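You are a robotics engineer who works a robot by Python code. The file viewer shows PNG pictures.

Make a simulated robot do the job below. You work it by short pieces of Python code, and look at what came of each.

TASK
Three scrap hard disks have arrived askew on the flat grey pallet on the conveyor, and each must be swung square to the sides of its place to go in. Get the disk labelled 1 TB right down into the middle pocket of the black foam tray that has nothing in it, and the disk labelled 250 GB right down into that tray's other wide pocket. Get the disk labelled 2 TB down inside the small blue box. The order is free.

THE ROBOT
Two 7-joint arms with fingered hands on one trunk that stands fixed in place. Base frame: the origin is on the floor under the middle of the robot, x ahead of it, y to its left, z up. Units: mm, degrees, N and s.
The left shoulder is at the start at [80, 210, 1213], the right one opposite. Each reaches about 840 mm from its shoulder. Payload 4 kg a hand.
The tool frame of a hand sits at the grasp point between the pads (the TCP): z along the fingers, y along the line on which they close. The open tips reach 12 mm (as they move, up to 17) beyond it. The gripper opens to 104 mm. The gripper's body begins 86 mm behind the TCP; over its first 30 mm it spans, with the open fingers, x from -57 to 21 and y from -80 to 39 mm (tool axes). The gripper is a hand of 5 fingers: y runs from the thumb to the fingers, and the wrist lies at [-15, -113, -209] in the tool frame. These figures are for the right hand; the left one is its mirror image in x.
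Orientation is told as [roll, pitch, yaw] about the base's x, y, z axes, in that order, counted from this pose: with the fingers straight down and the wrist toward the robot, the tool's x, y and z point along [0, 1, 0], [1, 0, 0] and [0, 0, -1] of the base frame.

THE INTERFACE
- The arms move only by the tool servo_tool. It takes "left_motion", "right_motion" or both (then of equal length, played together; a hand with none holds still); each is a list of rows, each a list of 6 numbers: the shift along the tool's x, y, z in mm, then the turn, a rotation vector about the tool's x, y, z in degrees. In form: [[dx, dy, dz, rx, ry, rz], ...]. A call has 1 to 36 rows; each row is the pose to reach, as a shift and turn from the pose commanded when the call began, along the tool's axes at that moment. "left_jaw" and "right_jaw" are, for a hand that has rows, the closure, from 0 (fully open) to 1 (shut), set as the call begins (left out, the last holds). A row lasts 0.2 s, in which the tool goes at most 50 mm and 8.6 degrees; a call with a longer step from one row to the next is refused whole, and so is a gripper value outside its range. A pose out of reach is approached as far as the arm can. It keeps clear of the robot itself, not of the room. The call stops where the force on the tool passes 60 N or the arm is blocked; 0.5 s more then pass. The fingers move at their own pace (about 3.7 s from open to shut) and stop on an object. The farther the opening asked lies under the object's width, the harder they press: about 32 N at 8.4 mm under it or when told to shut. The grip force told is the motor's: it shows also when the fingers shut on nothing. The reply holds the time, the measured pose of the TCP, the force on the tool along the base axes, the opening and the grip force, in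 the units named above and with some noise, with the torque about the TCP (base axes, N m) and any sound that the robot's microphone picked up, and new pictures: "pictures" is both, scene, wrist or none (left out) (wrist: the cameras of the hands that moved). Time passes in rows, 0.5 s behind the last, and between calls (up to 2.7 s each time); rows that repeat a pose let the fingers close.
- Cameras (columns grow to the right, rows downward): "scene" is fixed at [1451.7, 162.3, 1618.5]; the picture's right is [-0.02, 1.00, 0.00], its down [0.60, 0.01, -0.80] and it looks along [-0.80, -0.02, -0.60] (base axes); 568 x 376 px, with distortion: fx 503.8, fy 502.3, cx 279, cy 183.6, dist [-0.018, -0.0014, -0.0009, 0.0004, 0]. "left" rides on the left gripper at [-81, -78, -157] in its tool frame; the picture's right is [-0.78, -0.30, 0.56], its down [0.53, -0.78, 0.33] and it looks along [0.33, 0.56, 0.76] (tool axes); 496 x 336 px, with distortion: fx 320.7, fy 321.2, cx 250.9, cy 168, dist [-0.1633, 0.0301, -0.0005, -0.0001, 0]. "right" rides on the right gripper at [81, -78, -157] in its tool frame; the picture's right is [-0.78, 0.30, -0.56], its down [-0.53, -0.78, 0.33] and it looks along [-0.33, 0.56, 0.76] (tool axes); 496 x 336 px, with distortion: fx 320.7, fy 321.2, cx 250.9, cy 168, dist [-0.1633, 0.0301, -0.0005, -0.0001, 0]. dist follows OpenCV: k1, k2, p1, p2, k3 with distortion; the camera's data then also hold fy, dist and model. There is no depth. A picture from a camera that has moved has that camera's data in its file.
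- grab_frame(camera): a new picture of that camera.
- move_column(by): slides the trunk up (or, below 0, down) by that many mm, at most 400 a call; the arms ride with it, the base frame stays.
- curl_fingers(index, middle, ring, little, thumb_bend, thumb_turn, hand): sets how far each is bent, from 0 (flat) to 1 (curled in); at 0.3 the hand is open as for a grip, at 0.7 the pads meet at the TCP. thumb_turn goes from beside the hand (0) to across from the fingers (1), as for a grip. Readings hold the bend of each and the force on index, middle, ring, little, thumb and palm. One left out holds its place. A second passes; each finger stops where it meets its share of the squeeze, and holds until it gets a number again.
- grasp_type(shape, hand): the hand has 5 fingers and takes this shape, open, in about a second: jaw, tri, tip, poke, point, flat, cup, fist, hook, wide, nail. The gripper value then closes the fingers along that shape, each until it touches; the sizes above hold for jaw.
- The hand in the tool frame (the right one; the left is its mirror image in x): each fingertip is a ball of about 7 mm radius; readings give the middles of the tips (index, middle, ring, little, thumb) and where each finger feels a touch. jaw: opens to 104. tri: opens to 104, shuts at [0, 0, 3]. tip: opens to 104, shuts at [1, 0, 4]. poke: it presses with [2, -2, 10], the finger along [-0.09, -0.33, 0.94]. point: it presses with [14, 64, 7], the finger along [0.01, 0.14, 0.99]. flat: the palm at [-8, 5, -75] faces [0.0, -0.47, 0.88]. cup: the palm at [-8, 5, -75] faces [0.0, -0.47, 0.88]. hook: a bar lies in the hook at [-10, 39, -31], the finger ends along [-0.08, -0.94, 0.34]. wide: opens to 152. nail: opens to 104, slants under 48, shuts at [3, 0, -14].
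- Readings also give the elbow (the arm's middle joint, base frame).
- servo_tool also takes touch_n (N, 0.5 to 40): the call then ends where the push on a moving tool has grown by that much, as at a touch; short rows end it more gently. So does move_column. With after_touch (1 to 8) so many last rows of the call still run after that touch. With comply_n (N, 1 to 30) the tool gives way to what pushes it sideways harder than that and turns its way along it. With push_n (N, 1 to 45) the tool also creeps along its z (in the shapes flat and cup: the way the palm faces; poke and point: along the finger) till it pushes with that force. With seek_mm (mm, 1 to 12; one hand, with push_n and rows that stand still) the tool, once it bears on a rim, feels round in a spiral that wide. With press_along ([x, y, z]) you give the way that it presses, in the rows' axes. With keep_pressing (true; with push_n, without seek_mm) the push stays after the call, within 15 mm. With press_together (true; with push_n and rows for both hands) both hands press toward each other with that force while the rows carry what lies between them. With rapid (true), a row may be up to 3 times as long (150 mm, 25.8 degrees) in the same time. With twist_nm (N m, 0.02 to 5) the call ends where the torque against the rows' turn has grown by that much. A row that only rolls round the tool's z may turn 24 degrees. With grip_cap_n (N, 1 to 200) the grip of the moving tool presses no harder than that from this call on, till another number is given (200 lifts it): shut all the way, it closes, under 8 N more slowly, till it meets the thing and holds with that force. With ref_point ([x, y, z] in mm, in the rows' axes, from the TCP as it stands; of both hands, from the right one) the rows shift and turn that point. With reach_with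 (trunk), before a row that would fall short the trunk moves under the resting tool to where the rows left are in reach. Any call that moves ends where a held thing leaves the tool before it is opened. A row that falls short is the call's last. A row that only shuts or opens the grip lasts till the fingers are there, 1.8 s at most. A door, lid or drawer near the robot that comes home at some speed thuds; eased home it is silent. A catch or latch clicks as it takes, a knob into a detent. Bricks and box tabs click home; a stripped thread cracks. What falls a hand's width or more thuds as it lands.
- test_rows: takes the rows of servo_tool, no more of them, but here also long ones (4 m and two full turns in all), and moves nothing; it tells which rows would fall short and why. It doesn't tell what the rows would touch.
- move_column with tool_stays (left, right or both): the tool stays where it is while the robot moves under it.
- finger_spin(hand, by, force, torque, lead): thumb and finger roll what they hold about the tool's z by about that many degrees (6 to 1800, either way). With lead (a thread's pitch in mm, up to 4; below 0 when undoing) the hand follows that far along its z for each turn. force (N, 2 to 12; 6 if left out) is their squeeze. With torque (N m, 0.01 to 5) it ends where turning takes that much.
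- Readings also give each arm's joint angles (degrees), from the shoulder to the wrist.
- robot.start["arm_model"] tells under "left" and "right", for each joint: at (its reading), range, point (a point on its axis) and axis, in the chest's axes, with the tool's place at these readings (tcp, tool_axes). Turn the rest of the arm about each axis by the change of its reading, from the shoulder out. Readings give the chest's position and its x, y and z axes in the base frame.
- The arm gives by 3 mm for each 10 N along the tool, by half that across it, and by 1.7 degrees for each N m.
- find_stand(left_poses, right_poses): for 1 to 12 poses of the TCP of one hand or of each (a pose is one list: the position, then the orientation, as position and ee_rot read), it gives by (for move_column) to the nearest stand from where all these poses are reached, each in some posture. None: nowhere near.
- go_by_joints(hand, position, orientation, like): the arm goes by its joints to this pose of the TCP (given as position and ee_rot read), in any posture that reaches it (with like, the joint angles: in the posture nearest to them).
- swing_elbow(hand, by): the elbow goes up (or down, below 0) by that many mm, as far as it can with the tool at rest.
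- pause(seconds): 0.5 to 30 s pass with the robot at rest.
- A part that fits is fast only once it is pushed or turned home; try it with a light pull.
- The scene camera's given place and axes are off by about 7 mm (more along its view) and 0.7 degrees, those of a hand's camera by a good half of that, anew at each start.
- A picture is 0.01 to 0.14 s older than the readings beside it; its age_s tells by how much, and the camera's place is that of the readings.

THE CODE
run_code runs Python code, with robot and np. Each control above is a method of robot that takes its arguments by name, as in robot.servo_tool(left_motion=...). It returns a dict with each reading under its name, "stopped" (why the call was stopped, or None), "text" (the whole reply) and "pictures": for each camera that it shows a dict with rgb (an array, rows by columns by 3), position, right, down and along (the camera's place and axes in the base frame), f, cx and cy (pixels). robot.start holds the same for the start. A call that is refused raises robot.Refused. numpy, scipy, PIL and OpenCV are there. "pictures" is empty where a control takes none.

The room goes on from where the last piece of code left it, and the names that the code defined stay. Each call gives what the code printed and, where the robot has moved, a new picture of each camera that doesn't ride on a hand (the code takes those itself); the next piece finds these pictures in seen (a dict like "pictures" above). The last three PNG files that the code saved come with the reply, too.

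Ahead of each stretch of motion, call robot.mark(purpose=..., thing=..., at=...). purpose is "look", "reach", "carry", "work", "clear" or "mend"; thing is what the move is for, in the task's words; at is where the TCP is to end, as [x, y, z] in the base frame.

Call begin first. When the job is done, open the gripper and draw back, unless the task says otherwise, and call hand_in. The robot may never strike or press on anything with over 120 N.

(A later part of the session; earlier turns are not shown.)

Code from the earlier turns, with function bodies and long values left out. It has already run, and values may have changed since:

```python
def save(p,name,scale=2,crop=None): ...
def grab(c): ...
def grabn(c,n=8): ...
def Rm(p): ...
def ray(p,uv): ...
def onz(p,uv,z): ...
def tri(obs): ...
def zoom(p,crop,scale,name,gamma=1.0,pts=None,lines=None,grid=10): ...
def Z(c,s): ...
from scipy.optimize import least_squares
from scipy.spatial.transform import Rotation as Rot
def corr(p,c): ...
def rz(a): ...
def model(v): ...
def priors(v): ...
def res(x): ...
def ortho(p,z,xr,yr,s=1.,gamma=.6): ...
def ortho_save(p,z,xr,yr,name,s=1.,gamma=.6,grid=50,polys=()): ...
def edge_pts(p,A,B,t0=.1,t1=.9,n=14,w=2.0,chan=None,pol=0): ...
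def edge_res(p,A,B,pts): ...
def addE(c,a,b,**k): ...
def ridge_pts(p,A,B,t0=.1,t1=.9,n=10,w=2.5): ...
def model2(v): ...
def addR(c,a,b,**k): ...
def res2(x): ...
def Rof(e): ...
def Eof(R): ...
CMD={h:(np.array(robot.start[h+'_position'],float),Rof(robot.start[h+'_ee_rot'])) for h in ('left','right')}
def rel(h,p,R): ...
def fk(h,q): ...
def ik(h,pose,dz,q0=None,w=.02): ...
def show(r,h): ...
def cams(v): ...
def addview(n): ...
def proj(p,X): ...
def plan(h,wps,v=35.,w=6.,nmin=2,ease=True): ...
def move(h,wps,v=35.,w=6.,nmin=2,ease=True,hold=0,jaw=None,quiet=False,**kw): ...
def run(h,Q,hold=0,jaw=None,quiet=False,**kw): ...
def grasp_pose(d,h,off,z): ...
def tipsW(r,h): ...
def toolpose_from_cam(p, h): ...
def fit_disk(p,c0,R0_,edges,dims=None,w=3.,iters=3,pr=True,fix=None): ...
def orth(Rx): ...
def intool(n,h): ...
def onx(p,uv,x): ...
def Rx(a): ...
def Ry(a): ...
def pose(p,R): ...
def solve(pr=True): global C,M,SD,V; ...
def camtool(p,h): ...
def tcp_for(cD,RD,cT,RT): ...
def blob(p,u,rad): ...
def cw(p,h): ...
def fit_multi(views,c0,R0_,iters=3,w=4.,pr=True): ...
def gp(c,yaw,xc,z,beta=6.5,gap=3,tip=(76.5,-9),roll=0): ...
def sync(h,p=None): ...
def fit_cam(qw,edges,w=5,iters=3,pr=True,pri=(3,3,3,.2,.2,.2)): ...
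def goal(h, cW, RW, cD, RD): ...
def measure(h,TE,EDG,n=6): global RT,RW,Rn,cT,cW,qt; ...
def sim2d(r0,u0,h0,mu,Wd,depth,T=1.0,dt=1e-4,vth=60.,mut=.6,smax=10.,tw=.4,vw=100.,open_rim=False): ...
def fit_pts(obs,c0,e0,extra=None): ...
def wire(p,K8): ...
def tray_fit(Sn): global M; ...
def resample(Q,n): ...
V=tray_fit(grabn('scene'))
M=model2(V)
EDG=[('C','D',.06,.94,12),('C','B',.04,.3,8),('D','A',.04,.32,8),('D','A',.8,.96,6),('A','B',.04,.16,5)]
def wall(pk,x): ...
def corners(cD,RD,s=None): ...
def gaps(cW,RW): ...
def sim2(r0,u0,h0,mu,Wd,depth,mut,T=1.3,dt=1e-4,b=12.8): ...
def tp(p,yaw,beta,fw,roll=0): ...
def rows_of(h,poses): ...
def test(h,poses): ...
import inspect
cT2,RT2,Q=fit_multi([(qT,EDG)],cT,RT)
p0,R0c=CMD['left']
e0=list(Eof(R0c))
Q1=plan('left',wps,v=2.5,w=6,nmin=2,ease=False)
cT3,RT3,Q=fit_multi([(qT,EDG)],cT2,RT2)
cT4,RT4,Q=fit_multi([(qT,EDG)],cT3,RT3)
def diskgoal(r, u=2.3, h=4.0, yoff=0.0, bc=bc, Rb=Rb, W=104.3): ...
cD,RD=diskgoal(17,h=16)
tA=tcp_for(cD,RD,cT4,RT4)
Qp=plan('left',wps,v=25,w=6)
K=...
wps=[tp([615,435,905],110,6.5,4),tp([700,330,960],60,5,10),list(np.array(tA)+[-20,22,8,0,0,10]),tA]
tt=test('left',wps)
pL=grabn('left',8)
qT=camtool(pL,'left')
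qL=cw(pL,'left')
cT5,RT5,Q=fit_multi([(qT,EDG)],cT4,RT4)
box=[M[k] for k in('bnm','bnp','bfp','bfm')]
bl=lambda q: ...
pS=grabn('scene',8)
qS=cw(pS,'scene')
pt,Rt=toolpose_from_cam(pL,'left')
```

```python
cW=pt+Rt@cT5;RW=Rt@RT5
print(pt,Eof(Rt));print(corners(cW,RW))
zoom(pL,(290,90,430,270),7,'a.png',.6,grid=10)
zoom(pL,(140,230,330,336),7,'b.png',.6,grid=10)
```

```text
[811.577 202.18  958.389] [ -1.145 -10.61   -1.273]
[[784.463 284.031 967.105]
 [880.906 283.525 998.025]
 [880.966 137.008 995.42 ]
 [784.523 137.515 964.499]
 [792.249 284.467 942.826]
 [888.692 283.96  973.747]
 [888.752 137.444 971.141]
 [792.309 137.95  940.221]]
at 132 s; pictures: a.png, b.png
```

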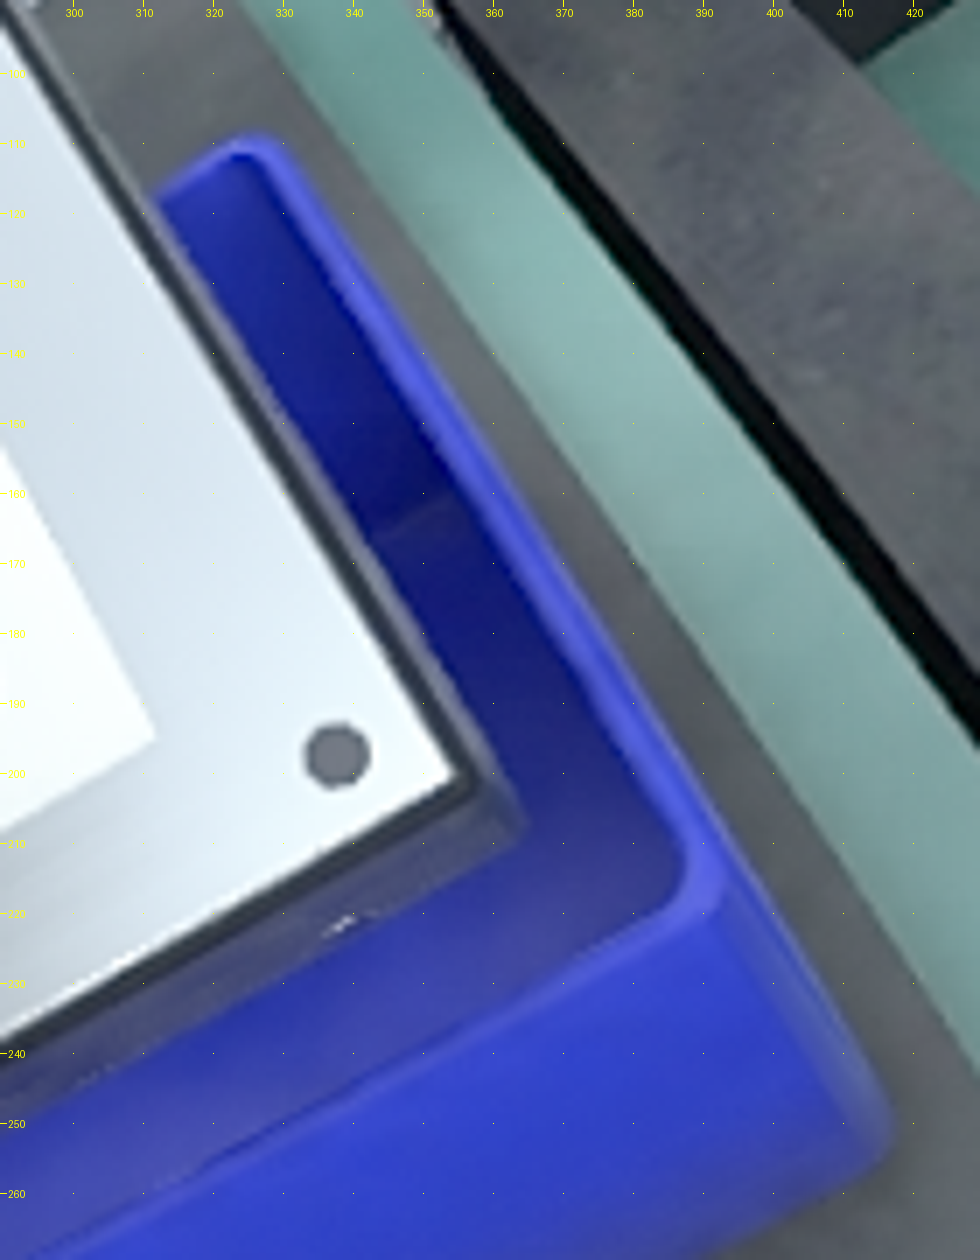

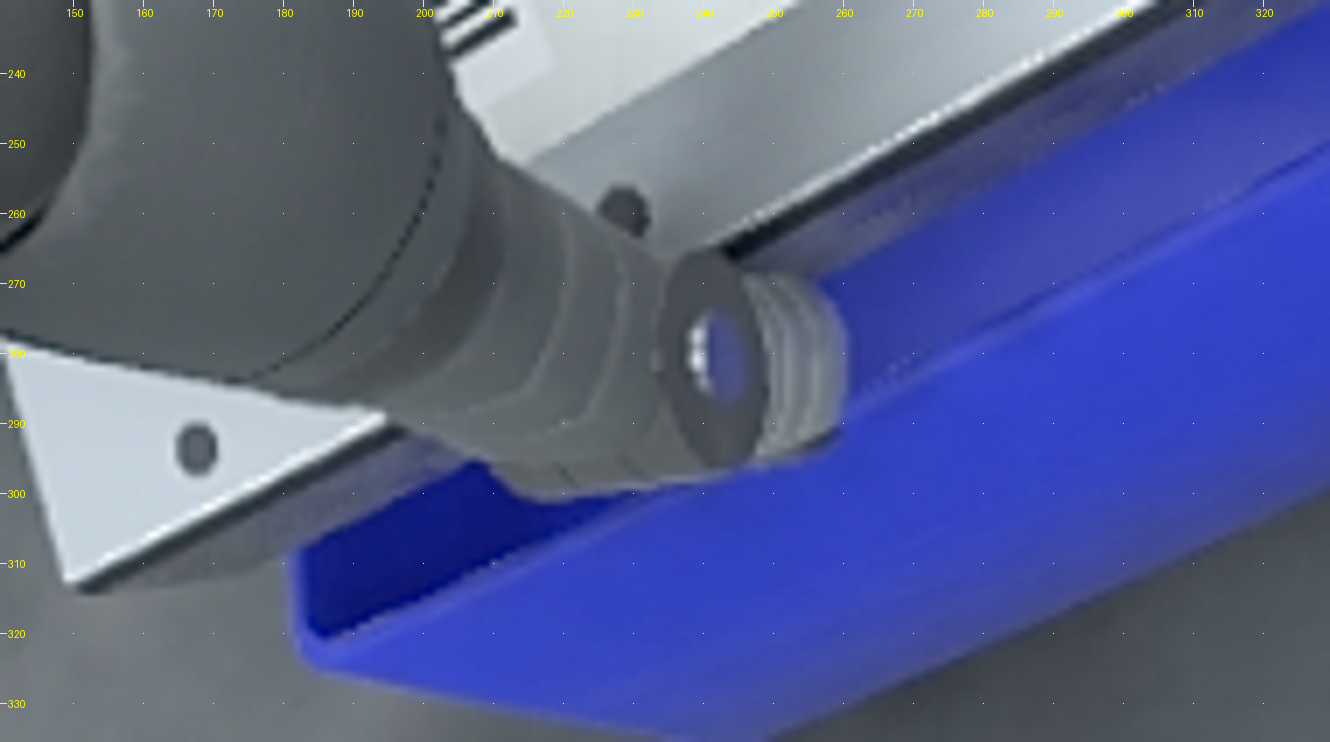

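```python
def boxpts(b):
    cx,cy,yaw,Wi,Li,t,z=b;R=rz(yaw);P={}
    for pre,e in(('i',0),('o',t)):
        for n,(sx,sy) in zip(('nm','np','fp','fm'),((-1,-1),(-1,1),(1,1),(1,-1))):
            P[pre+n]=np.array([cx,cy,z])+R@[sx*(Wi/2+e),sy*(Li/2+e),0]
    return P
b0=np.array([841.2,209.4,-.5,104.3,165.3,2.7,926.])
def fit_box(views,b0,sd=(3,3,1.5,2,2,1,.01),pr=True):
    b=b0.copy()
    for it in range(4):
        P=boxpts(b);EE=[(q,a,c,edge_pts(q,P[a],P[c],t0,t1,n,w=2.0 if it==0 else 1.4)) for q,ed in views for a,c,t0,t1,n in ed]
        def f(b):
            P=boxpts(b);return np.r_[np.concatenate([edge_res(q,P[a],P[c],e) for q,a,c,e in EE])/.2,(b-b0)/np.array(sd)]
        s=least_squares(f,b,loss='soft_l1');b=s.x
    P=boxpts(b)
    if pr:
        print('box',b,'sd',np.sqrt(np.diag(np.linalg.inv(s.jac.T@s.jac))))
        print([(a+c,len(e),round(float(edge_res(q,P[a],P[c],e).mean()),2),round(float(edge_res(q,P[a],P[c],e).std()),2)) for q,a,c,e in EE if e])
    return b,EE
EBL=[('inm','inp',.04,.14,5),('inm','inp',.7,.95,8),('inm','ifm',.08,.92,12),('onm','ofm',.3,.92,10),('ifm','ifp',.03,.08,3),('ofm','ofp',.05,.095,3),('inp','ifp',.06,.14,3),('onp','ofp',.08,.16,3)]
bL,EE=fit_box([(qL,EBL)],b0)
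P=boxpts(bL)
ln=lambda q,P:[proj(q,np.linspace(P[p+a],P[p+c],8)) for p in 'io' for a,c in(('nm','np'),('np','fp'),('fp','fm'),('fm','nm'))]
zoom(pL,(290,90,430,270),7,'a.png',.6,grid=10,lines=ln(qL,P)+wire(qT,corners(cT5,RT5)))
zoom(pL,(140,230,330,336),7,'b.png',.6,grid=10,lines=ln(qL,P)+wire(qT,corners(cT5,RT5)))
print(P)
pR=grabn('right',4);zoom(pR,(0,0,496,336),2,'c.png',.7,grid=50)
```

```text
box [840.72  210.163  -0.578 104.115 163.479   3.268 926.   ] sd [0.12  0.117 0.091 0.292 0.257 0.117 0.01 ]
[('inminp', 5, -0.15, 0.61), ('inminp', 8, 0.2, 0.59), ('inmifm', 8, -0.06, 0.09), ('onmofm', 10, 0.19, 0.58), ('ifmifp', 1, 0.54, 0.0), ('ofmofp', 3, -0.08, 0.08), ('inpifp', 2, -1.05, 0.1), ('onpofp', 3, 0.63, 0.49)]
{'inm': array([787.84 , 128.953, 926.   ]), 'inp': array([789.49 , 292.423, 926.   ]), 'ifp': array([893.6  , 291.372, 926.   ]), 'ifm': array([891.95 , 127.902, 926.   ]), 'onm': array([784.538, 125.717, 926.   ]), 'onp': array([786.254, 295.724, 926.   ]), 'ofp': array([896.901, 294.608, 926.   ]), 'ofm': array([895.185, 124.601, 926.   ])}
at 132 s; pictures: a.png, b.png, c.png
```

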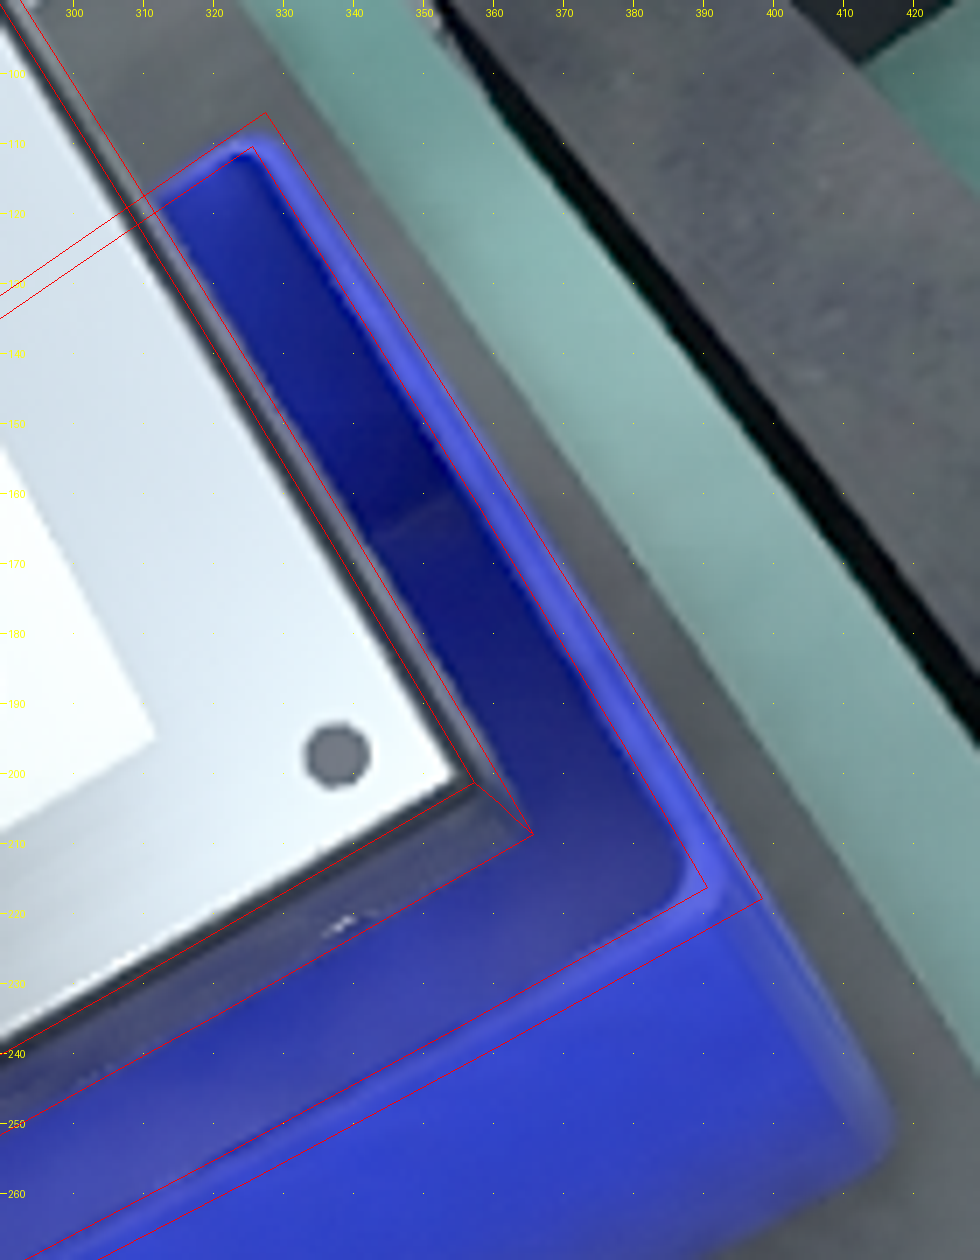

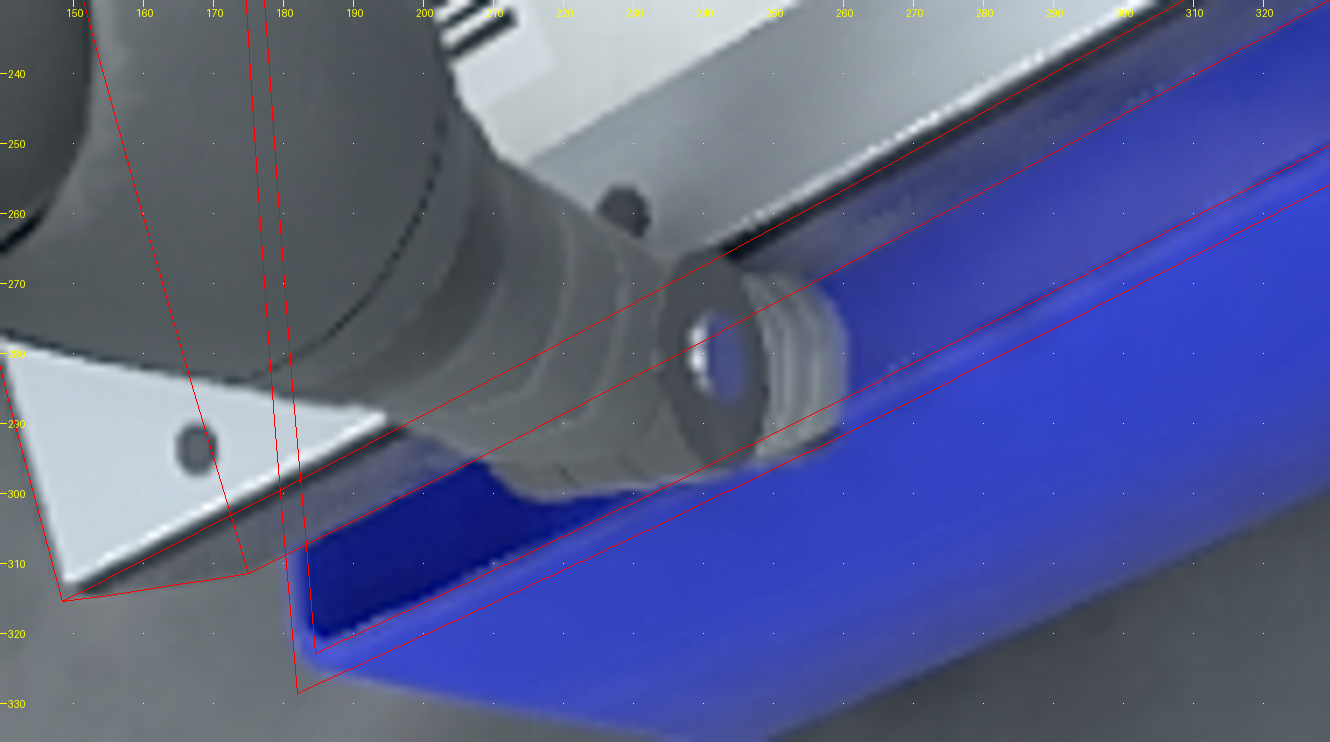

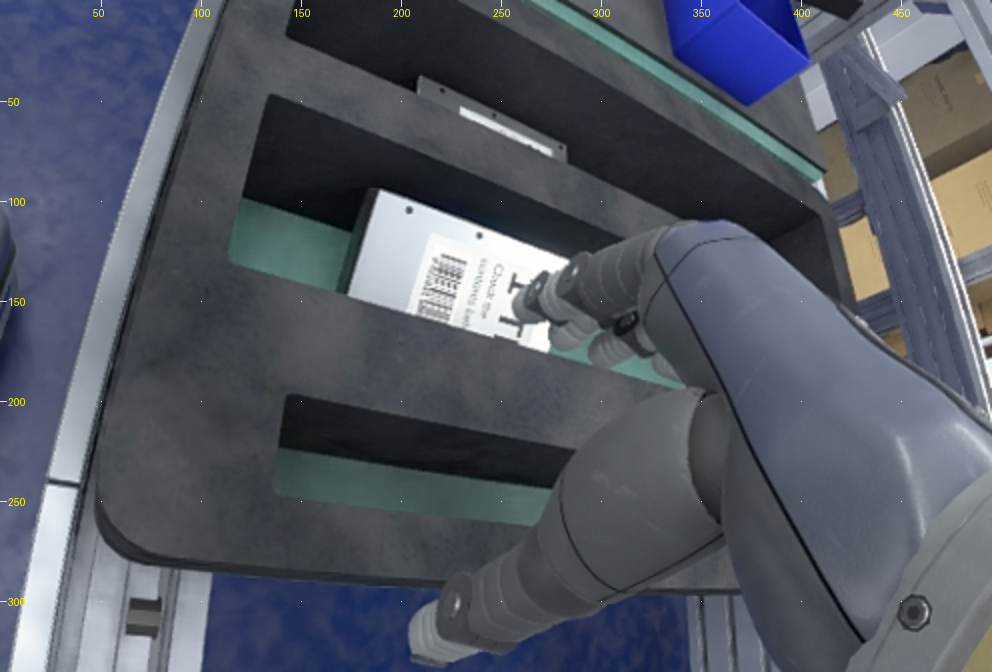

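```python
def line_on(q,A,B,segs,z,w=2.5,chan=None,pol=0,ridge=False):
    e=[]
    for t0,t1,n in segs: e+= ridge_pts(q,A,B,t0,t1,n,w) if ridge else edge_pts(q,A,B,t0,t1,n,w=w,chan=chan,pol=pol)
    X=np.array([np.ravel(onz(q,u,z)) for t,u in e]);k=np.polyfit(X[:,1]-210,X[:,0],1)
    return round(-np.degrees(np.arctan(k[0])),2),round(k[1],2),len(e),round(float(np.std(X[:,0]-np.polyval(k,X[:,1]-210))),2)
dz=np.array([0,0,-76.])
print('L inner near',line_on(qL,P['inm'],P['inp'],[(.035,.1,5),(.75,.95,6)],926,chan=[.33,.33,.33]))
print('L ridge near',line_on(qL,(P['inm']+P['onm'])/2,(P['inp']+P['onp'])/2,[(.08,.5,14),(.72,.93,6)],926,ridge=True))
print('L bottom near',line_on(qL,P['onm']+dz,P['onp']+dz,[(.08,.88,18)],850,w=4))
print('S ridge far',line_on(qS,(P['ifm']+P['ofm'])/2,(P['ifp']+P['ofp'])/2,[(.08,.92,20)],926,ridge=True))
print('S bottom far',line_on(qS,P['ofm']+dz,P['ofp']+dz,[(.08,.92,20)],850,w=3))
K=corners(cW,RW)
print('S disk top near',line_on(qS,K[3],K[0],[(.03,.3,8),(.9,.96,3)],K[[0,3],2].mean(),chan=[.33,.33,.33]))
print('S disk top far',line_on(qS,K[2],K[1],[(.03,.3,8),(.82,.96,5)],K[[1,2],2].mean(),chan=[.33,.33,.33]))
print('S disk bot far',line_on(qS,K[6],K[5],[(.1,.3,8),(.75,.93,5)],K[[5,6],2].mean()))
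print('L disk bot near',line_on(qL,K[7],K[4],[(.03,.45,10),(.8,.92,4)],K[[4,7],2].mean()))
EDS=[('C','D',.1,.9,8),('C','B',.03,.3,8),('C','B',.9,.97,3),('D','A',.03,.3,8),('D','A',.82,.96,5),('A','B',.1,.9,8)]
cS,RS,_=fit_multi([(qS,EDS)],cW,RW)
cJ,RJ,_=fit_multi([(qS,EDS),(qL,EDG)],cW,RW)
cLw,RLw,_=fit_multi([(qL,EDG)],cW,RW)
print(corners(cJ,RJ))
```

```text
Traceback (most recent call last):
  File "code81", line 7, in <module>
    print('L inner near',line_on(qL,P['inm'],P['inp'],[(.035,.1,5),(.75,.95,6)],926,chan=[.33,.33,.33]))
                         ~~~~~~~^^^^^^^^^^^^^^^^^^^^^^^^^^^^^^^^^^^^^^^^^^^^^^^^^^^^^^^^^^^^^^^^^^^^^^^
  File "code81", line 4, in line_on
    X=np.array([np.ravel(onz(q,u,z)) for t,u in e]);k=np.polyfit(X[:,1]-210,X[:,0],1)
                         ~~~^^^^^^^
  File "code2", line 14, in onz
    o,d=ray(p,uv); return o+d*(z-o[2])/d[2]
        ~~~^^^^^^
  File "code2", line 11, in ray
    x=cv2.undistortPointsIter(np.array([[uv]],float),K(p),np.array(p['dist'],float),None,None,(cv2.TERM_CRITERIA_COUNT|cv2.TERM_CRITERIA_EPS,100,1e-9))[0,0]
                                                     ~^^^
TypeError: 'numpy.ndarray' object is not callable
at 132 s; pictures: none, as the robot has not moved
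```

```python
print([k for k in pL if k!='rgb'])
def K(p): return np.array([[p['f'],0,p['cx']],[0,p.get('fy',p['f']),p['cy']],[0,0,1.]])
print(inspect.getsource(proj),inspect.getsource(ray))
print(onz(qL,proj(qL,[P['inm']])[0],926),P['inm'])
print('L inner near',line_on(qL,P['inm'],P['inp'],[(.035,.1,5),(.75,.95,6)],926,chan=[.33,.33,.33]))
print('L ridge near',line_on(qL,(P['inm']+P['onm'])/2,(P['inp']+P['onp'])/2,[(.08,.5,14),(.72,.93,6)],926,ridge=True))
print('L bottom near',line_on(qL,P['onm']+dz,P['onp']+dz,[(.08,.88,18)],850,w=4))
print('S ridge far',line_on(qS,(P['ifm']+P['ofm'])/2,(P['ifp']+P['ofp'])/2,[(.08,.92,20)],926,ridge=True))
print('S bottom far',line_on(qS,P['ofm']+dz,P['ofp']+dz,[(.08,.92,20)],850,w=3))
K8=corners(cW,RW)
print('S disk top near',line_on(qS,K8[3],K8[0],[(.03,.3,8),(.9,.96,3)],K8[[0,3],2].mean(),chan=[.33,.33,.33]))
print('S disk top far',line_on(qS,K8[2],K8[1],[(.03,.3,8),(.82,.96,5)],K8[[1,2],2].mean(),chan=[.33,.33,.33]))
print('S disk bot far',line_on(qS,K8[6],K8[5],[(.1,.3,8),(.75,.93,5)],K8[[5,6],2].mean()))
print('L disk bot near',line_on(qL,K8[7],K8[4],[(.03,.45,10),(.8,.92,4)],K8[[4,7],2].mean()))
EDS=[('C','D',.1,.9,8),('C','B',.03,.3,8),('C','B',.9,.97,3),('D','A',.03,.3,8),('D','A',.82,.96,5),('A','B',.1,.9,8)]
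cS,RS,_=fit_multi([(qS,EDS)],cW,RW)
cJ,RJ,_=fit_multi([(qS,EDS),(qL,EDG)],cW,RW)
cLw,RLw,_=fit_multi([(qL,EDG)],cW,RW)
print(corners(cJ,RJ))
```

```text
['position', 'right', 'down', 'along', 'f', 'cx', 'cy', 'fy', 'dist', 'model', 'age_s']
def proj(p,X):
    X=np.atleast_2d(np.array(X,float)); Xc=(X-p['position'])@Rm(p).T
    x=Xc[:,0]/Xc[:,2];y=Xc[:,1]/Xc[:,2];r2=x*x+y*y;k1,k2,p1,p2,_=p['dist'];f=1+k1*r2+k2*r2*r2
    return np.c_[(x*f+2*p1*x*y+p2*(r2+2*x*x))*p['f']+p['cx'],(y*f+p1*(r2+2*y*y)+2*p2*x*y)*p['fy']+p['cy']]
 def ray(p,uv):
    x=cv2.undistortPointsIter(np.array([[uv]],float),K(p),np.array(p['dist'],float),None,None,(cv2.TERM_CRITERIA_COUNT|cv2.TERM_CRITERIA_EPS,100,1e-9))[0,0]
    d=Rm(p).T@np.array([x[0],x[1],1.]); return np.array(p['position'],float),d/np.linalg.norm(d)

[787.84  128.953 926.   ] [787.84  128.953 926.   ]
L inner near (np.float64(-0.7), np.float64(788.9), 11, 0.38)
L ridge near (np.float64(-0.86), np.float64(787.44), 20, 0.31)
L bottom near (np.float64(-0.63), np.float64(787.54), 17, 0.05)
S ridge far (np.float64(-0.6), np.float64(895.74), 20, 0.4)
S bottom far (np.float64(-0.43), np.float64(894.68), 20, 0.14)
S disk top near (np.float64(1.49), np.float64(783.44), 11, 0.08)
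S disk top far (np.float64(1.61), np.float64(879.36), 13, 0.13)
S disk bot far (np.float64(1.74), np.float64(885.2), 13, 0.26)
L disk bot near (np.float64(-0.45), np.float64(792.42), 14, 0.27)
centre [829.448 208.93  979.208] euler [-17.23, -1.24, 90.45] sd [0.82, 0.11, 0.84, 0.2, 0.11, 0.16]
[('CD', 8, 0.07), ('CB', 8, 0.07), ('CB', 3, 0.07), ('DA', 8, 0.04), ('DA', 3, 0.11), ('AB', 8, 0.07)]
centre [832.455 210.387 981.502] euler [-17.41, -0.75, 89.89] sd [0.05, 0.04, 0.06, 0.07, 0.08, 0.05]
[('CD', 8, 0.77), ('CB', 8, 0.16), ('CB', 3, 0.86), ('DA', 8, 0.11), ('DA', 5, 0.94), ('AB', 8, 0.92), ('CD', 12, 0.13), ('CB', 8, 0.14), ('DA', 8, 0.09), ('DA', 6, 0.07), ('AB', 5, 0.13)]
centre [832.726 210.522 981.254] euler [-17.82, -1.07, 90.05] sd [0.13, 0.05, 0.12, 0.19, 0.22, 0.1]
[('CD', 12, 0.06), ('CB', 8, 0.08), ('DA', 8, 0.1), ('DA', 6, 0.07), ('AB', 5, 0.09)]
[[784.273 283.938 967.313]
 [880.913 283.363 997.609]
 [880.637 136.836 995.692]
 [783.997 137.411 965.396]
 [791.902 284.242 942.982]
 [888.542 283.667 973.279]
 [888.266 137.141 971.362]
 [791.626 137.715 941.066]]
at 132 s; pictures: none, as the robot has not moved
```

```python
bcL=np.array([788.9+52.1,210.1,926.]);RbL=rz(-.65)
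RWe=Rot.from_euler('xyz',[-17.6,-1.15,90.12],degrees=True).as_matrix();cWe=cW+np.array([-.4,-.3,.75])
def tgt(rr,u,h): 
    cD,RD=diskgoal(rr,u,h,bc=bcL,Rb=RbL,W=104.2);return goal('left',cWe,RWe,cD,RD)
for rr in (0,4,6,8,10,12,14,17):
    t=tgt(rr,2,2);print(rr,np.round(t,1),test('left',[t])[:420].replace('\n',' | '))
import itertools
rs=[6,9,12,15,18,21];us=[.5,1.5,2.5,3.5,4.5,5.5];hs=[0,2,4];mus=[(.3,1.),(.5,1.),(.8,1.),(.5,.6),(1.,1.)]
G=np.array(list(itertools.product(rs,hs,us)),float);rad=np.radians(G[:,0])
u0=G[:,2]+50.65*np.cos(rad)-12.8*np.sin(rad);h0=G[:,1]+50.65*np.sin(rad)+12.8*np.cos(rad)
res=[sim2(G[:,0],u0,h0,mu,104.2,73,mut,T=1.0) for mu,mut in mus]
for i in range(0,len(G),len(us)):
    print(G[i,:2],' | '.join(' '.join(('%3d'%round(a[j]) if X[j,1]<-15 else '  R') for a,X in res) for j in range(i,i+len(us))))
```

```text
0 [814.3 200.7 937.4  -3.2   7.2  -2.1] left hand would fall short: row 1 (row 1: joint 4 at its end (1 is at the shoulder); short by 15.0 mm and 13.0 degrees; no clear posture reaches the last pose from here; it does with the tool turned by [-1.0, -30.0, 2.0] degrees about the base axes; with reach_with the robot looks for a place from which the rows are in reach) | left fingertips at the last pose, as now bent (base frame): [[899.0, 193.0, 943.0], [897.0, 
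4 [813.6 200.7 939.   -3.1   3.2  -2. ] left hand would fall short: row 1 (row 1: joint 4 at its end (1 is at the shoulder); short by 13.0 mm and 9.0 degrees; no clear posture reaches the last pose from here; it does with the tool turned by [-1.0, -30.0, 2.0] degrees about the base axes; with reach_with the robot looks for a place from which the rows are in reach) | left fingertips at the last pose, as now bent (base frame): [[898.0, 193.0, 951.0], [896.0, 2
6 [813.2 200.7 939.8  -3.1   1.2  -2. ] left hand would fall short: row 1 (row 1: joint 4 at its end (1 is at the shoulder); short by 10.0 mm and 7.0 degrees; no clear posture reaches the last pose from here; it does with the tool turned by [21.0, -22.0, 1.0] degrees about the base axes; with reach_with the robot looks for a place from which the rows are in reach) | left fingertips at the last pose, as now bent (base frame): [[897.0, 193.0, 955.0], [896.0, 2
8 [812.8 200.7 940.6  -3.   -0.8  -2. ] left hand would fall short: row 1 (row 1: joint 4 at its end (1 is at the shoulder); short by 9.0 mm and 5.0 degrees; no clear posture reaches the last pose from here; it does with the tool turned by [20.0, -22.0, 2.0] degrees about the base axes; with reach_with the robot looks for a place from which the rows are in reach) | left fingertips at the last pose, as now bent (base frame): [[896.0, 193.0, 958.0], [895.0, 21
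10 [812.3 200.7 941.3  -3.   -2.8  -2. ] left hand would fall short: row 1 (row 1: joint 4 at its end (1 is at the shoulder); short by 6.0 mm and 3.0 degrees; no clear posture reaches the last pose from here; it does with the tool turned by [20.0, -22.0, 2.0] degrees about the base axes; with reach_with the robot looks for a place from which the rows are in reach) | left fingertips at the last pose, as now bent (base frame): [[895.0, 193.0, 962.0], [894.0, 21
12 [811.8 200.7 942.1  -2.9  -4.8  -2.1] every row is in reach | left fingertips at the last pose, as now bent (base frame): [[894.0, 193.0, 966.0], [893.0, 211.0, 961.0], [892.0, 227.0, 964.0], [883.0, 245.0, 981.0], [784.0, 216.0, 937.0]]
14 [811.3 200.7 942.8  -2.9  -6.8  -2.1] every row is in reach | left fingertips at the last pose, as now bent (base frame): [[893.0, 193.0, 969.0], [892.0, 211.0, 964.0], [891.0, 227.0, 967.0], [881.0, 245.0, 984.0], [784.0, 216.0, 936.0]]
17 [810.5 200.7 943.8  -2.8  -9.8  -2.1] every row is in reach | left fingertips at the last pose, as now bent (base frame): [[890.0, 193.0, 975.0], [890.0, 211.0, 969.0], [889.0, 227.0, 972.0], [878.0, 245.0, 989.0], [783.0, 216.0, 936.0]]
[6. 0.]   0   0   0   0   0 |   0   0   0   0   0 |   0   0   0   0   0 |  15  39  38  41  38 |  15  40  40  42  40 |  15  41  41  43  42
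[6. 2.]   0   0   0   0   0 |   0   0   0   0   0 |   0   0   0   0   0 |  15  38  37  41  38 |  15  40  40  42  40 |  15  41  41  43  41
[6. 4.] -15   0   R   0   R |   0   0   0   0   0 |   0   0   0   0   0 |  15  38  38  41  37 |  15  39  39  41  39 |  15  40  40  42  41
[9. 0.]   0   0   0   0   0 |   0   0   0   0   0 |   0   0   0   0   0 |   0   0   0   0   0 |  15  39  39  41  39 |  15  41  41  42  41
[9. 2.] -16 -36 -37   0 -36 |   0   0   0   0   0 |   0   0   0   0   0 |   0   0   0  40   0 |  15  39  39  41  39 |  15  40  40  42  41
[9. 4.] -16 -34 -36   0 -37 |   0   0   0   0   0 |   0   0   0   0   0 |   0   0   0  39   0 |  15  39  39  40  39 |  15  40  40  41  40
[12.  0.]   0   0   0   0   0 |   0   0   0   0   0 |   0   0   0   0   0 |   0   0   0   0   0 |  15  39  39  40  39 |  15  40  40  41  40
[12.  2.] -16 -34 -35   0 -35 |   0   0   0   0   0 |   0   0   0   0   0 |   0   0   0   0   0 |  15  38  39  40  39 |  15  40  40  41  41
[12.  4.] -16 -33 -35   0 -35 |   0   0   0   0   0 |   0   0   0   0   0 |   0   0   0   0   0 |  16  38  38  39  38 |  16  39  39  40  40
[15.  0.]   0   0   0   0   0 |   0   0   0   0   0 |   0   0   0   0   0 |   0   0   0   0   0 |  15  38  38  39  39 |  15  39  40  40  41
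[15.  2.] -16 -36 -37   0 -36 |   0   0   0   0   0 |   0   0   0   0   0 |   0   0   0   0   0 |  16  38  37  39  38 |  15  39  39  40  40
[15.  4.] -16 -35 -36   0 -36 |   0   0   0   0   0 |   0   0   0   0   0 |   0   0   0  38   0 |  15  38  37  39  37 |  15  39  39  39  39
[18.  0.]   0   0   0   0   0 |   0   0   0   0   0 |   0   0   0   0   0 |   0   0   0   0   0 |  15  38  38  38  38 |  15  39  39  40  40
[18.  2.] -15 -37 -37   0 -37 |   0   0   0   0   0 |   0   0   0   0   0 |   0   0   0  38   0 |  16  38  37  40  37 |  15  39  39  40  39
[18.  4.] -16 -37 -38   0 -40 |   0   0   0   0   0 |   0   0   0   0   0 |   0   0   0  39   0 |  16  38  37  40  36 |  15  39  38  40  39
[21.  0.]   0   0   0   0   0 |   0   0   0   0   0 |   0   0   0   0   0 |   0   0   0  39   0 |  15  38  37  40  37 |  15  39  38  40  39
[21.  2.]   0   0 -39   0 -39 |   0   0   0   0   0 |   0   0   0   0   0 |   0   0   0  39   0 |  15  38  37  40  37 |  15  40  38  40  38
[21.  4.] -15 -38   0   0   R |   0   0   0   0   0 |   0   0   0   0   0 |   0   0   0  39   0 |  15  38  36  40  36 |  15  40  38  41  38
at 132 s; pictures: scene
```

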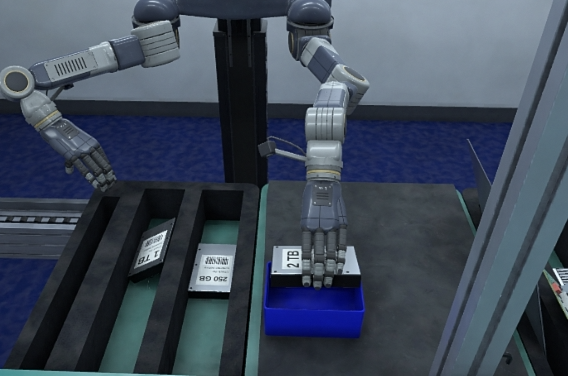

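```python
t=tgt(14.5,2.0,3)
robot.mark(purpose='carry',thing='disk labelled 2 TB',at=[float(x) for x in t[:3]])
qL_1,qS_1,pt_1,Rt_1=qL,qS,pt,Rt
r=move('left',[t],v=3.5,w=2,touch_n=2.5)
def meas(cT_,RT_):
    global pL,qL,qT,pS,qS,pt,Rt,P,bL,cW,RW
    pL=grabn('left',10);qT=camtool(pL,'left');qL=cw(pL,'left');pS=grabn('scene',10);qS=cw(pS,'scene');pt,Rt=toolpose_from_cam(pL,'left')
    c_,R_,_=fit_multi([(qT,EDG)],cT_,RT_);cW=pt+Rt@c_;RW=orth(Rt)@R_;K8=corners(cW,RW)
    print('disk',cW,Rot.from_matrix(RW).as_euler('xyz',degrees=True));print(K8[4:])
    bL,EE=fit_box([(qL,EBL)],np.array([840.9,210.1,-.65,104.2,163.8,3.,926.]));P=boxpts(bL)
    fl=lambda x:[float(v) for v in x]
    print('L inner near',fl(line_on(qL,P['inm'],P['inp'],[(.035,.1,5),(.75,.95,6)],926,w=1.5,chan=[.33,.33,.33])))
    print('L ridge near',fl(line_on(qL,(P['inm']+P['onm'])/2,(P['inp']+P['onp'])/2,[(.08,.42,14),(.72,.93,6)],926,ridge=True)))
    print('L bottom near',fl(line_on(qL,P['onm']+dz,P['onp']+dz,[(.08,.88,18)],850,w=4)))
    print('S ridge far',fl(line_on(qS,(P['ifm']+P['ofm'])/2,(P['ifp']+P['ofp'])/2,[(.08,.92,20)],926,ridge=True)))
    print('S bottom far',fl(line_on(qS,P['ofm']+dz,P['ofp']+dz,[(.08,.92,20)],850,w=3)))
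    for nm,q,a,b,sg,ch in [('S disk top near',qS,3,0,[(.03,.3,8),(.9,.96,3)],[.33]*3),('S disk top far',qS,2,1,[(.03,.3,8),(.82,.96,5)],[.33]*3),('S disk bot far',qS,6,5,[(.1,.3,8),(.75,.93,5)],None),('L disk bot near',qL,7,4,[(.03,.45,10),(.8,.92,4)],None)]:
        print(nm,fl(line_on(q,K8[a],K8[b],sg,K8[[a,b],2].mean(),chan=ch)),'model x',K8[[a,b],0].mean().round(2))
    zoom(pL,(290,90,430,270),7,'a.png',.6,grid=10)
    zoom(pL,(140,230,330,336),7,'b.png',.6,grid=10)
    zoom(pS,(240,210,390,350),7,'c.png',.6,grid=10)
    return c_,R_
cT6,RT6=meas(cT5,RT5)
```

```text
stopped: None t 133.3
  position [810.8, 201.7, 944.8]
  ee_rot [-2.9, -7.4, -1.9]
  wrist_force [1.0, 0.8, -5.2]
  wrist_torque [-0.05, 0.13, 0.01]
  opening 100.6
  grip_force 22.4
  bend [0.13, 0.17, 0.15, 0.08, 0.06, 1.0]
  finger forces [10.0, 5.5, 6.4, 0.1, 23.5, 0.0]
  fingertips [[-6.4, 84.1, -14.5], [10.6, 81.6, -9.5], [26.5, 81.3, -13.3], [43.8, 72.5, -32.7], [12.7, -28.7, 4.3]]
  joint angles [8.0, 93.0, -58.2, 13.6, 60.8, -55.2, 2.3]
  elbow [375.9, 268.3, 1076.9]
  left_touch [[-6.7, 75.4, -23.4], [10.7, 76.9, -9.0], [27.6, 75.1, -21.3], None, [11.8, -25.1, -4.1]]
  left joints allow a turn about the tool's z of [10.0, -30.0]
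centre [  8.561  24.812 -18.806] euler [172.82, 2.41, -0.98] sd [0.06, 0.1, 0.14, 0.21, 0.21, 0.07]
[('CD', 12, 0.06), ('CB', 8, 0.05), ('DA', 8, 0.09), ('DA', 6, 0.07), ('AB', 5, 0.09)]
disk [832.901 210.733 966.998] [-14.532   0.469  88.859]
[[791.744 284.528 929.008]
 [889.76  282.783 954.421]
 [886.844 136.28  955.621]
 [788.827 138.026 930.209]]
box [841.656 209.715  -0.608 105.422 164.012   2.743 926.   ] sd [0.103 0.103 0.062 0.226 0.213 0.063 0.01 ]
[('inminp', 5, 0.04, 0.67), ('inminp', 7, -0.07, 0.55), ('inmifm', 12, -0.02, 0.14), ('onmofm', 10, 0.01, 0.1), ('ifmifp', 3, -0.17, 0.5), ('ofmofp', 3, -0.14, 0.31), ('inpifp', 1, -0.15, 0.0), ('onpofp', 1, 0.15, 0.0)]
L inner near [-0.66, 789.22, 10.0, 0.3]
L ridge near [-0.84, 787.91, 20.0, 0.21]
L bottom near [-0.67, 787.6, 18.0, 0.05]
S ridge far [-0.68, 895.87, 20.0, 0.42]
S bottom far [-0.44, 894.66, 20.0, 0.12]
S disk top near [-1.03, 784.61, 11.0, 0.29] model x 783.89
S disk top far [-1.21, 881.78, 13.0, 0.33] model x 881.91
S disk bot far [-1.09, 886.52, 13.0, 0.44] model x 888.3
L disk bot near [-0.71, 790.44, 13.0, 0.29] model x 790.29
at 133 s; pictures: scene, a.png, b.png, c.png
```

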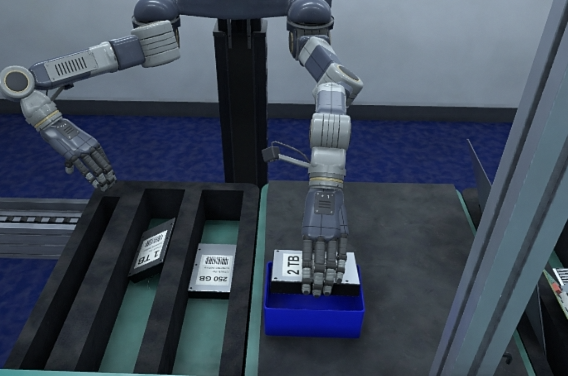

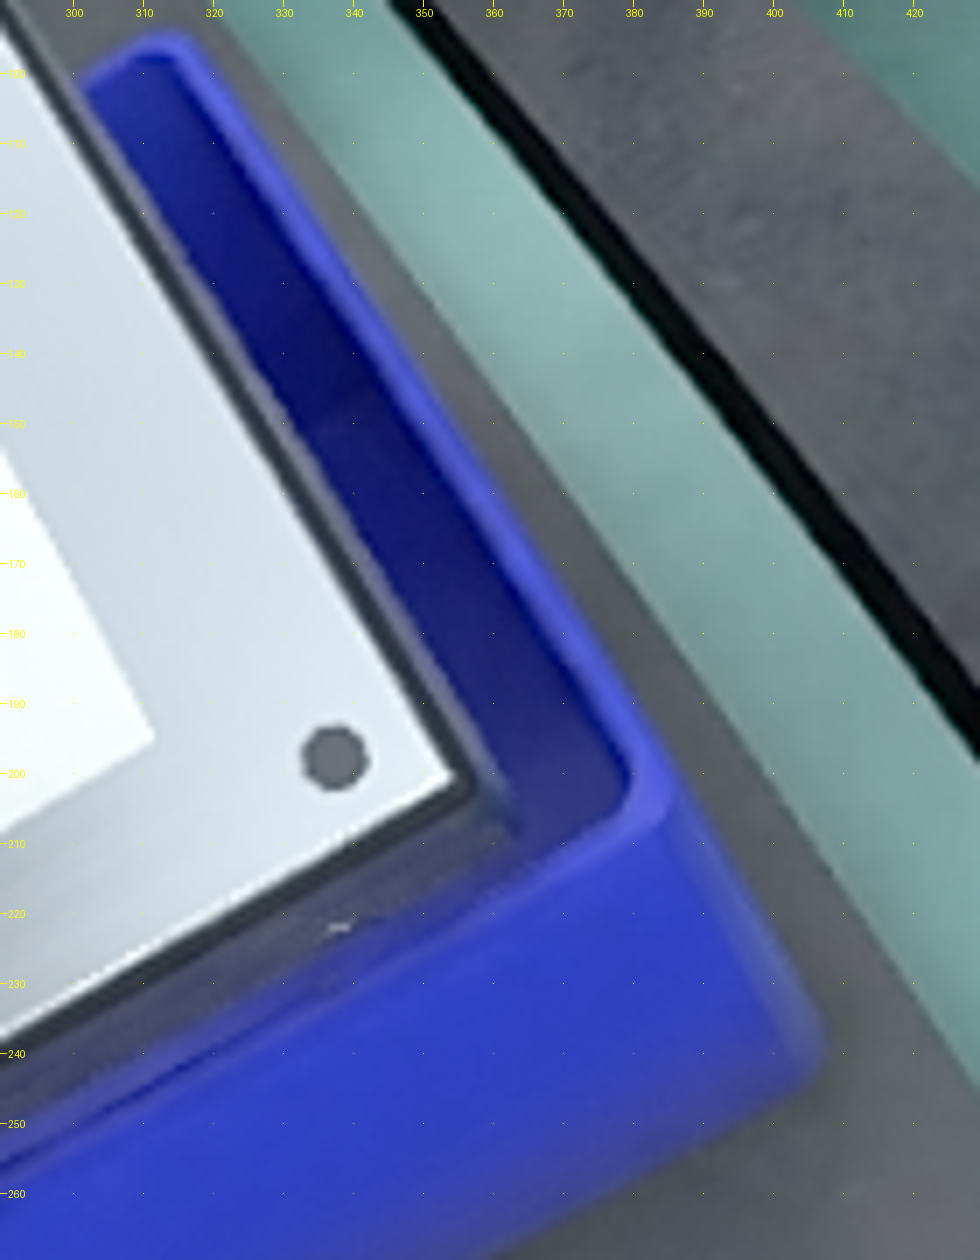

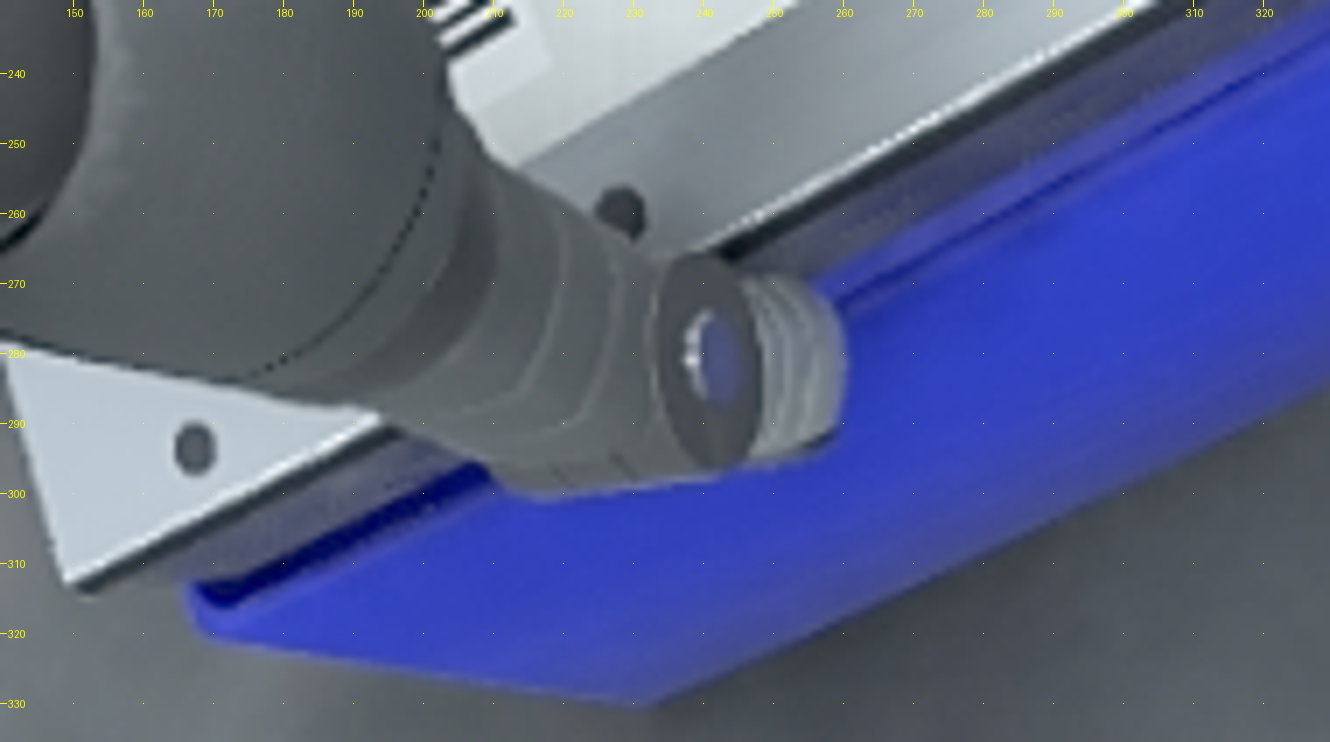

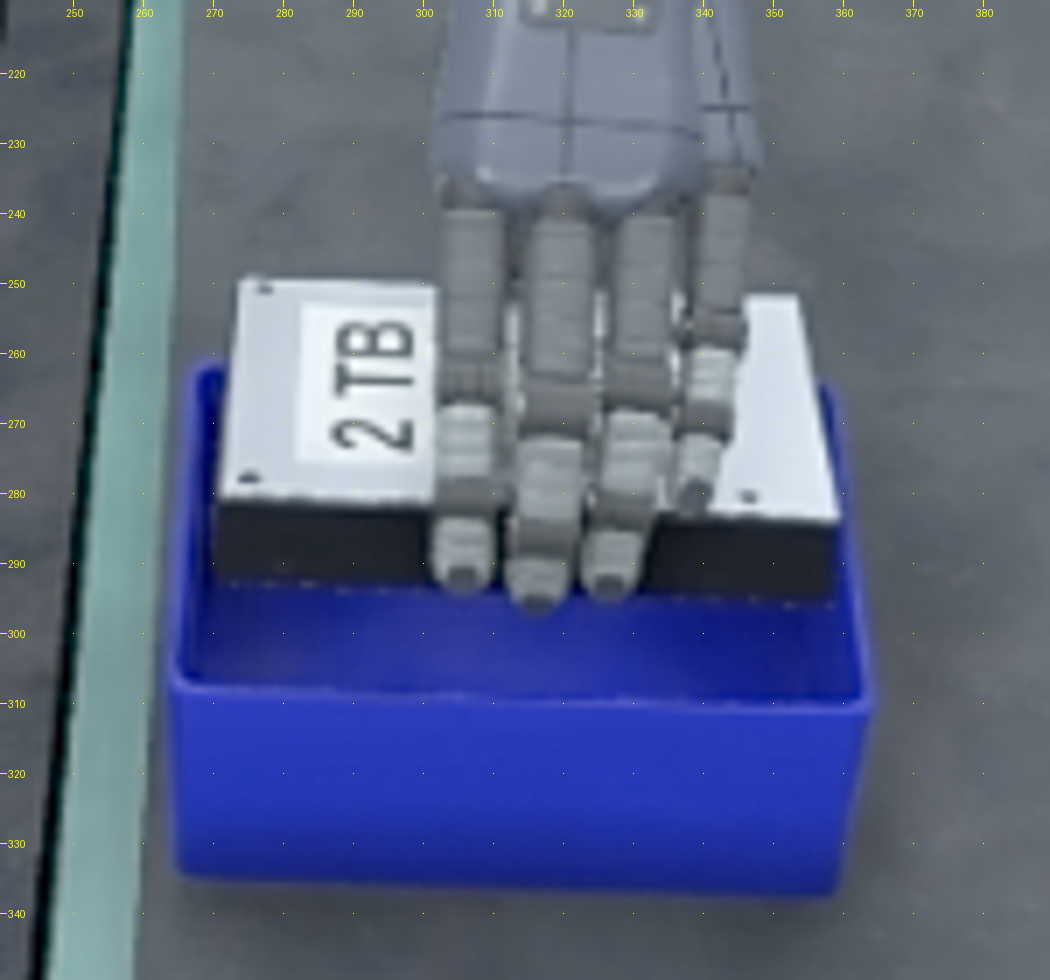

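```python
RWe=Rot.from_euler('xyz',[-14.5,.4,89.1],degrees=True).as_matrix()
RDn=Rot.from_euler('xyz',[-14.5,0.05,89.3],degrees=True).as_matrix()
t=goal('left',cW,RWe,cW+np.array([1.0,-.3,-2.8]),RDn)
r=move('left',[t],v=1.2,w=2,touch_n=2.0,ease=False)
cT7,RT7=meas(cT6,RT6)
```

```text
stopped: None t 134.4
  position [812.9, 202.3, 942.1]
  ee_rot [-2.4, -7.6, -1.5]
  wrist_force [-0.1, 0.6, -5.1]
  wrist_torque [-0.06, 0.16, -0.01]
  opening 100.6
  grip_force 22.5
  bend [0.13, 0.17, 0.15, 0.08, 0.06, 1.0]
  finger forces [10.0, 5.5, 6.2, 0.2, 23.3, 0.0]
  fingertips [[-6.4, 84.1, -14.5], [10.6, 81.6, -9.5], [26.5, 81.3, -13.3], [43.8, 72.5, -32.7], [12.7, -28.7, 4.3]]
  joint angles [7.3, 93.0, -58.5, 12.6, 60.3, -54.5, 2.6]
  elbow [376.2, 265.5, 1079.5]
  left_touch [[-6.6, 75.5, -24.3], [10.8, 77.6, -9.2], [27.8, 74.9, -20.1], None, [12.0, -25.3, -4.0]]
  left joints allow a turn about the tool's z of [10.0, -30.0]
centre [  8.52   24.795 -18.813] euler [172.86, 2.38, -1.02] sd [0.06, 0.1, 0.14, 0.21, 0.2, 0.06]
[('CD', 12, 0.04), ('CB', 8, 0.07), ('DA', 8, 0.09), ('DA', 6, 0.07), ('AB', 5, 0.09)]
disk [836.339 210.436 961.659] [-14.574  -0.046  89.424]
[[794.488 284.159 924.296]
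 [892.496 283.152 949.78 ]
 [891.024 136.623 949.663]
 [793.015 137.631 924.179]]
box [840.296 209.783  -0.739 103.377 162.695   2.774 926.   ] sd [0.115 0.08  0.071 0.233 0.153 0.084 0.01 ]
[('inminp', 5, -0.07, 0.53), ('inminp', 8, 0.16, 0.51), ('inmifm', 12, 0.01, 0.31), ('onmofm', 10, -0.02, 0.35), ('ifmifp', 3, 0.01, 0.43), ('ofmofp', 3, -0.21, 0.37), ('inpifp', 2, 0.01, 0.0), ('onpofp', 2, -0.12, 0.55)]
L inner near [-0.83, 788.7, 11.0, 0.32]
L ridge near [-0.88, 787.61, 20.0, 0.27]
L bottom near [-0.61, 787.65, 18.0, 0.05]
S ridge far [-0.69, 895.93, 20.0, 0.42]
S bottom far [-0.44, 894.68, 20.0, 0.15]
S disk top near [0.12, 784.38, 11.0, 1.49] model x 787.34
S disk top far [-0.22, 881.05, 13.0, 0.35] model x 885.34
S disk bot far [-0.55, 886.69, 2.0, 0.0] model x 891.76
L disk bot near [-0.46, 793.92, 14.0, 0.27] model x 793.75
at 134 s; pictures: scene, a.png, b.png, c.png
```

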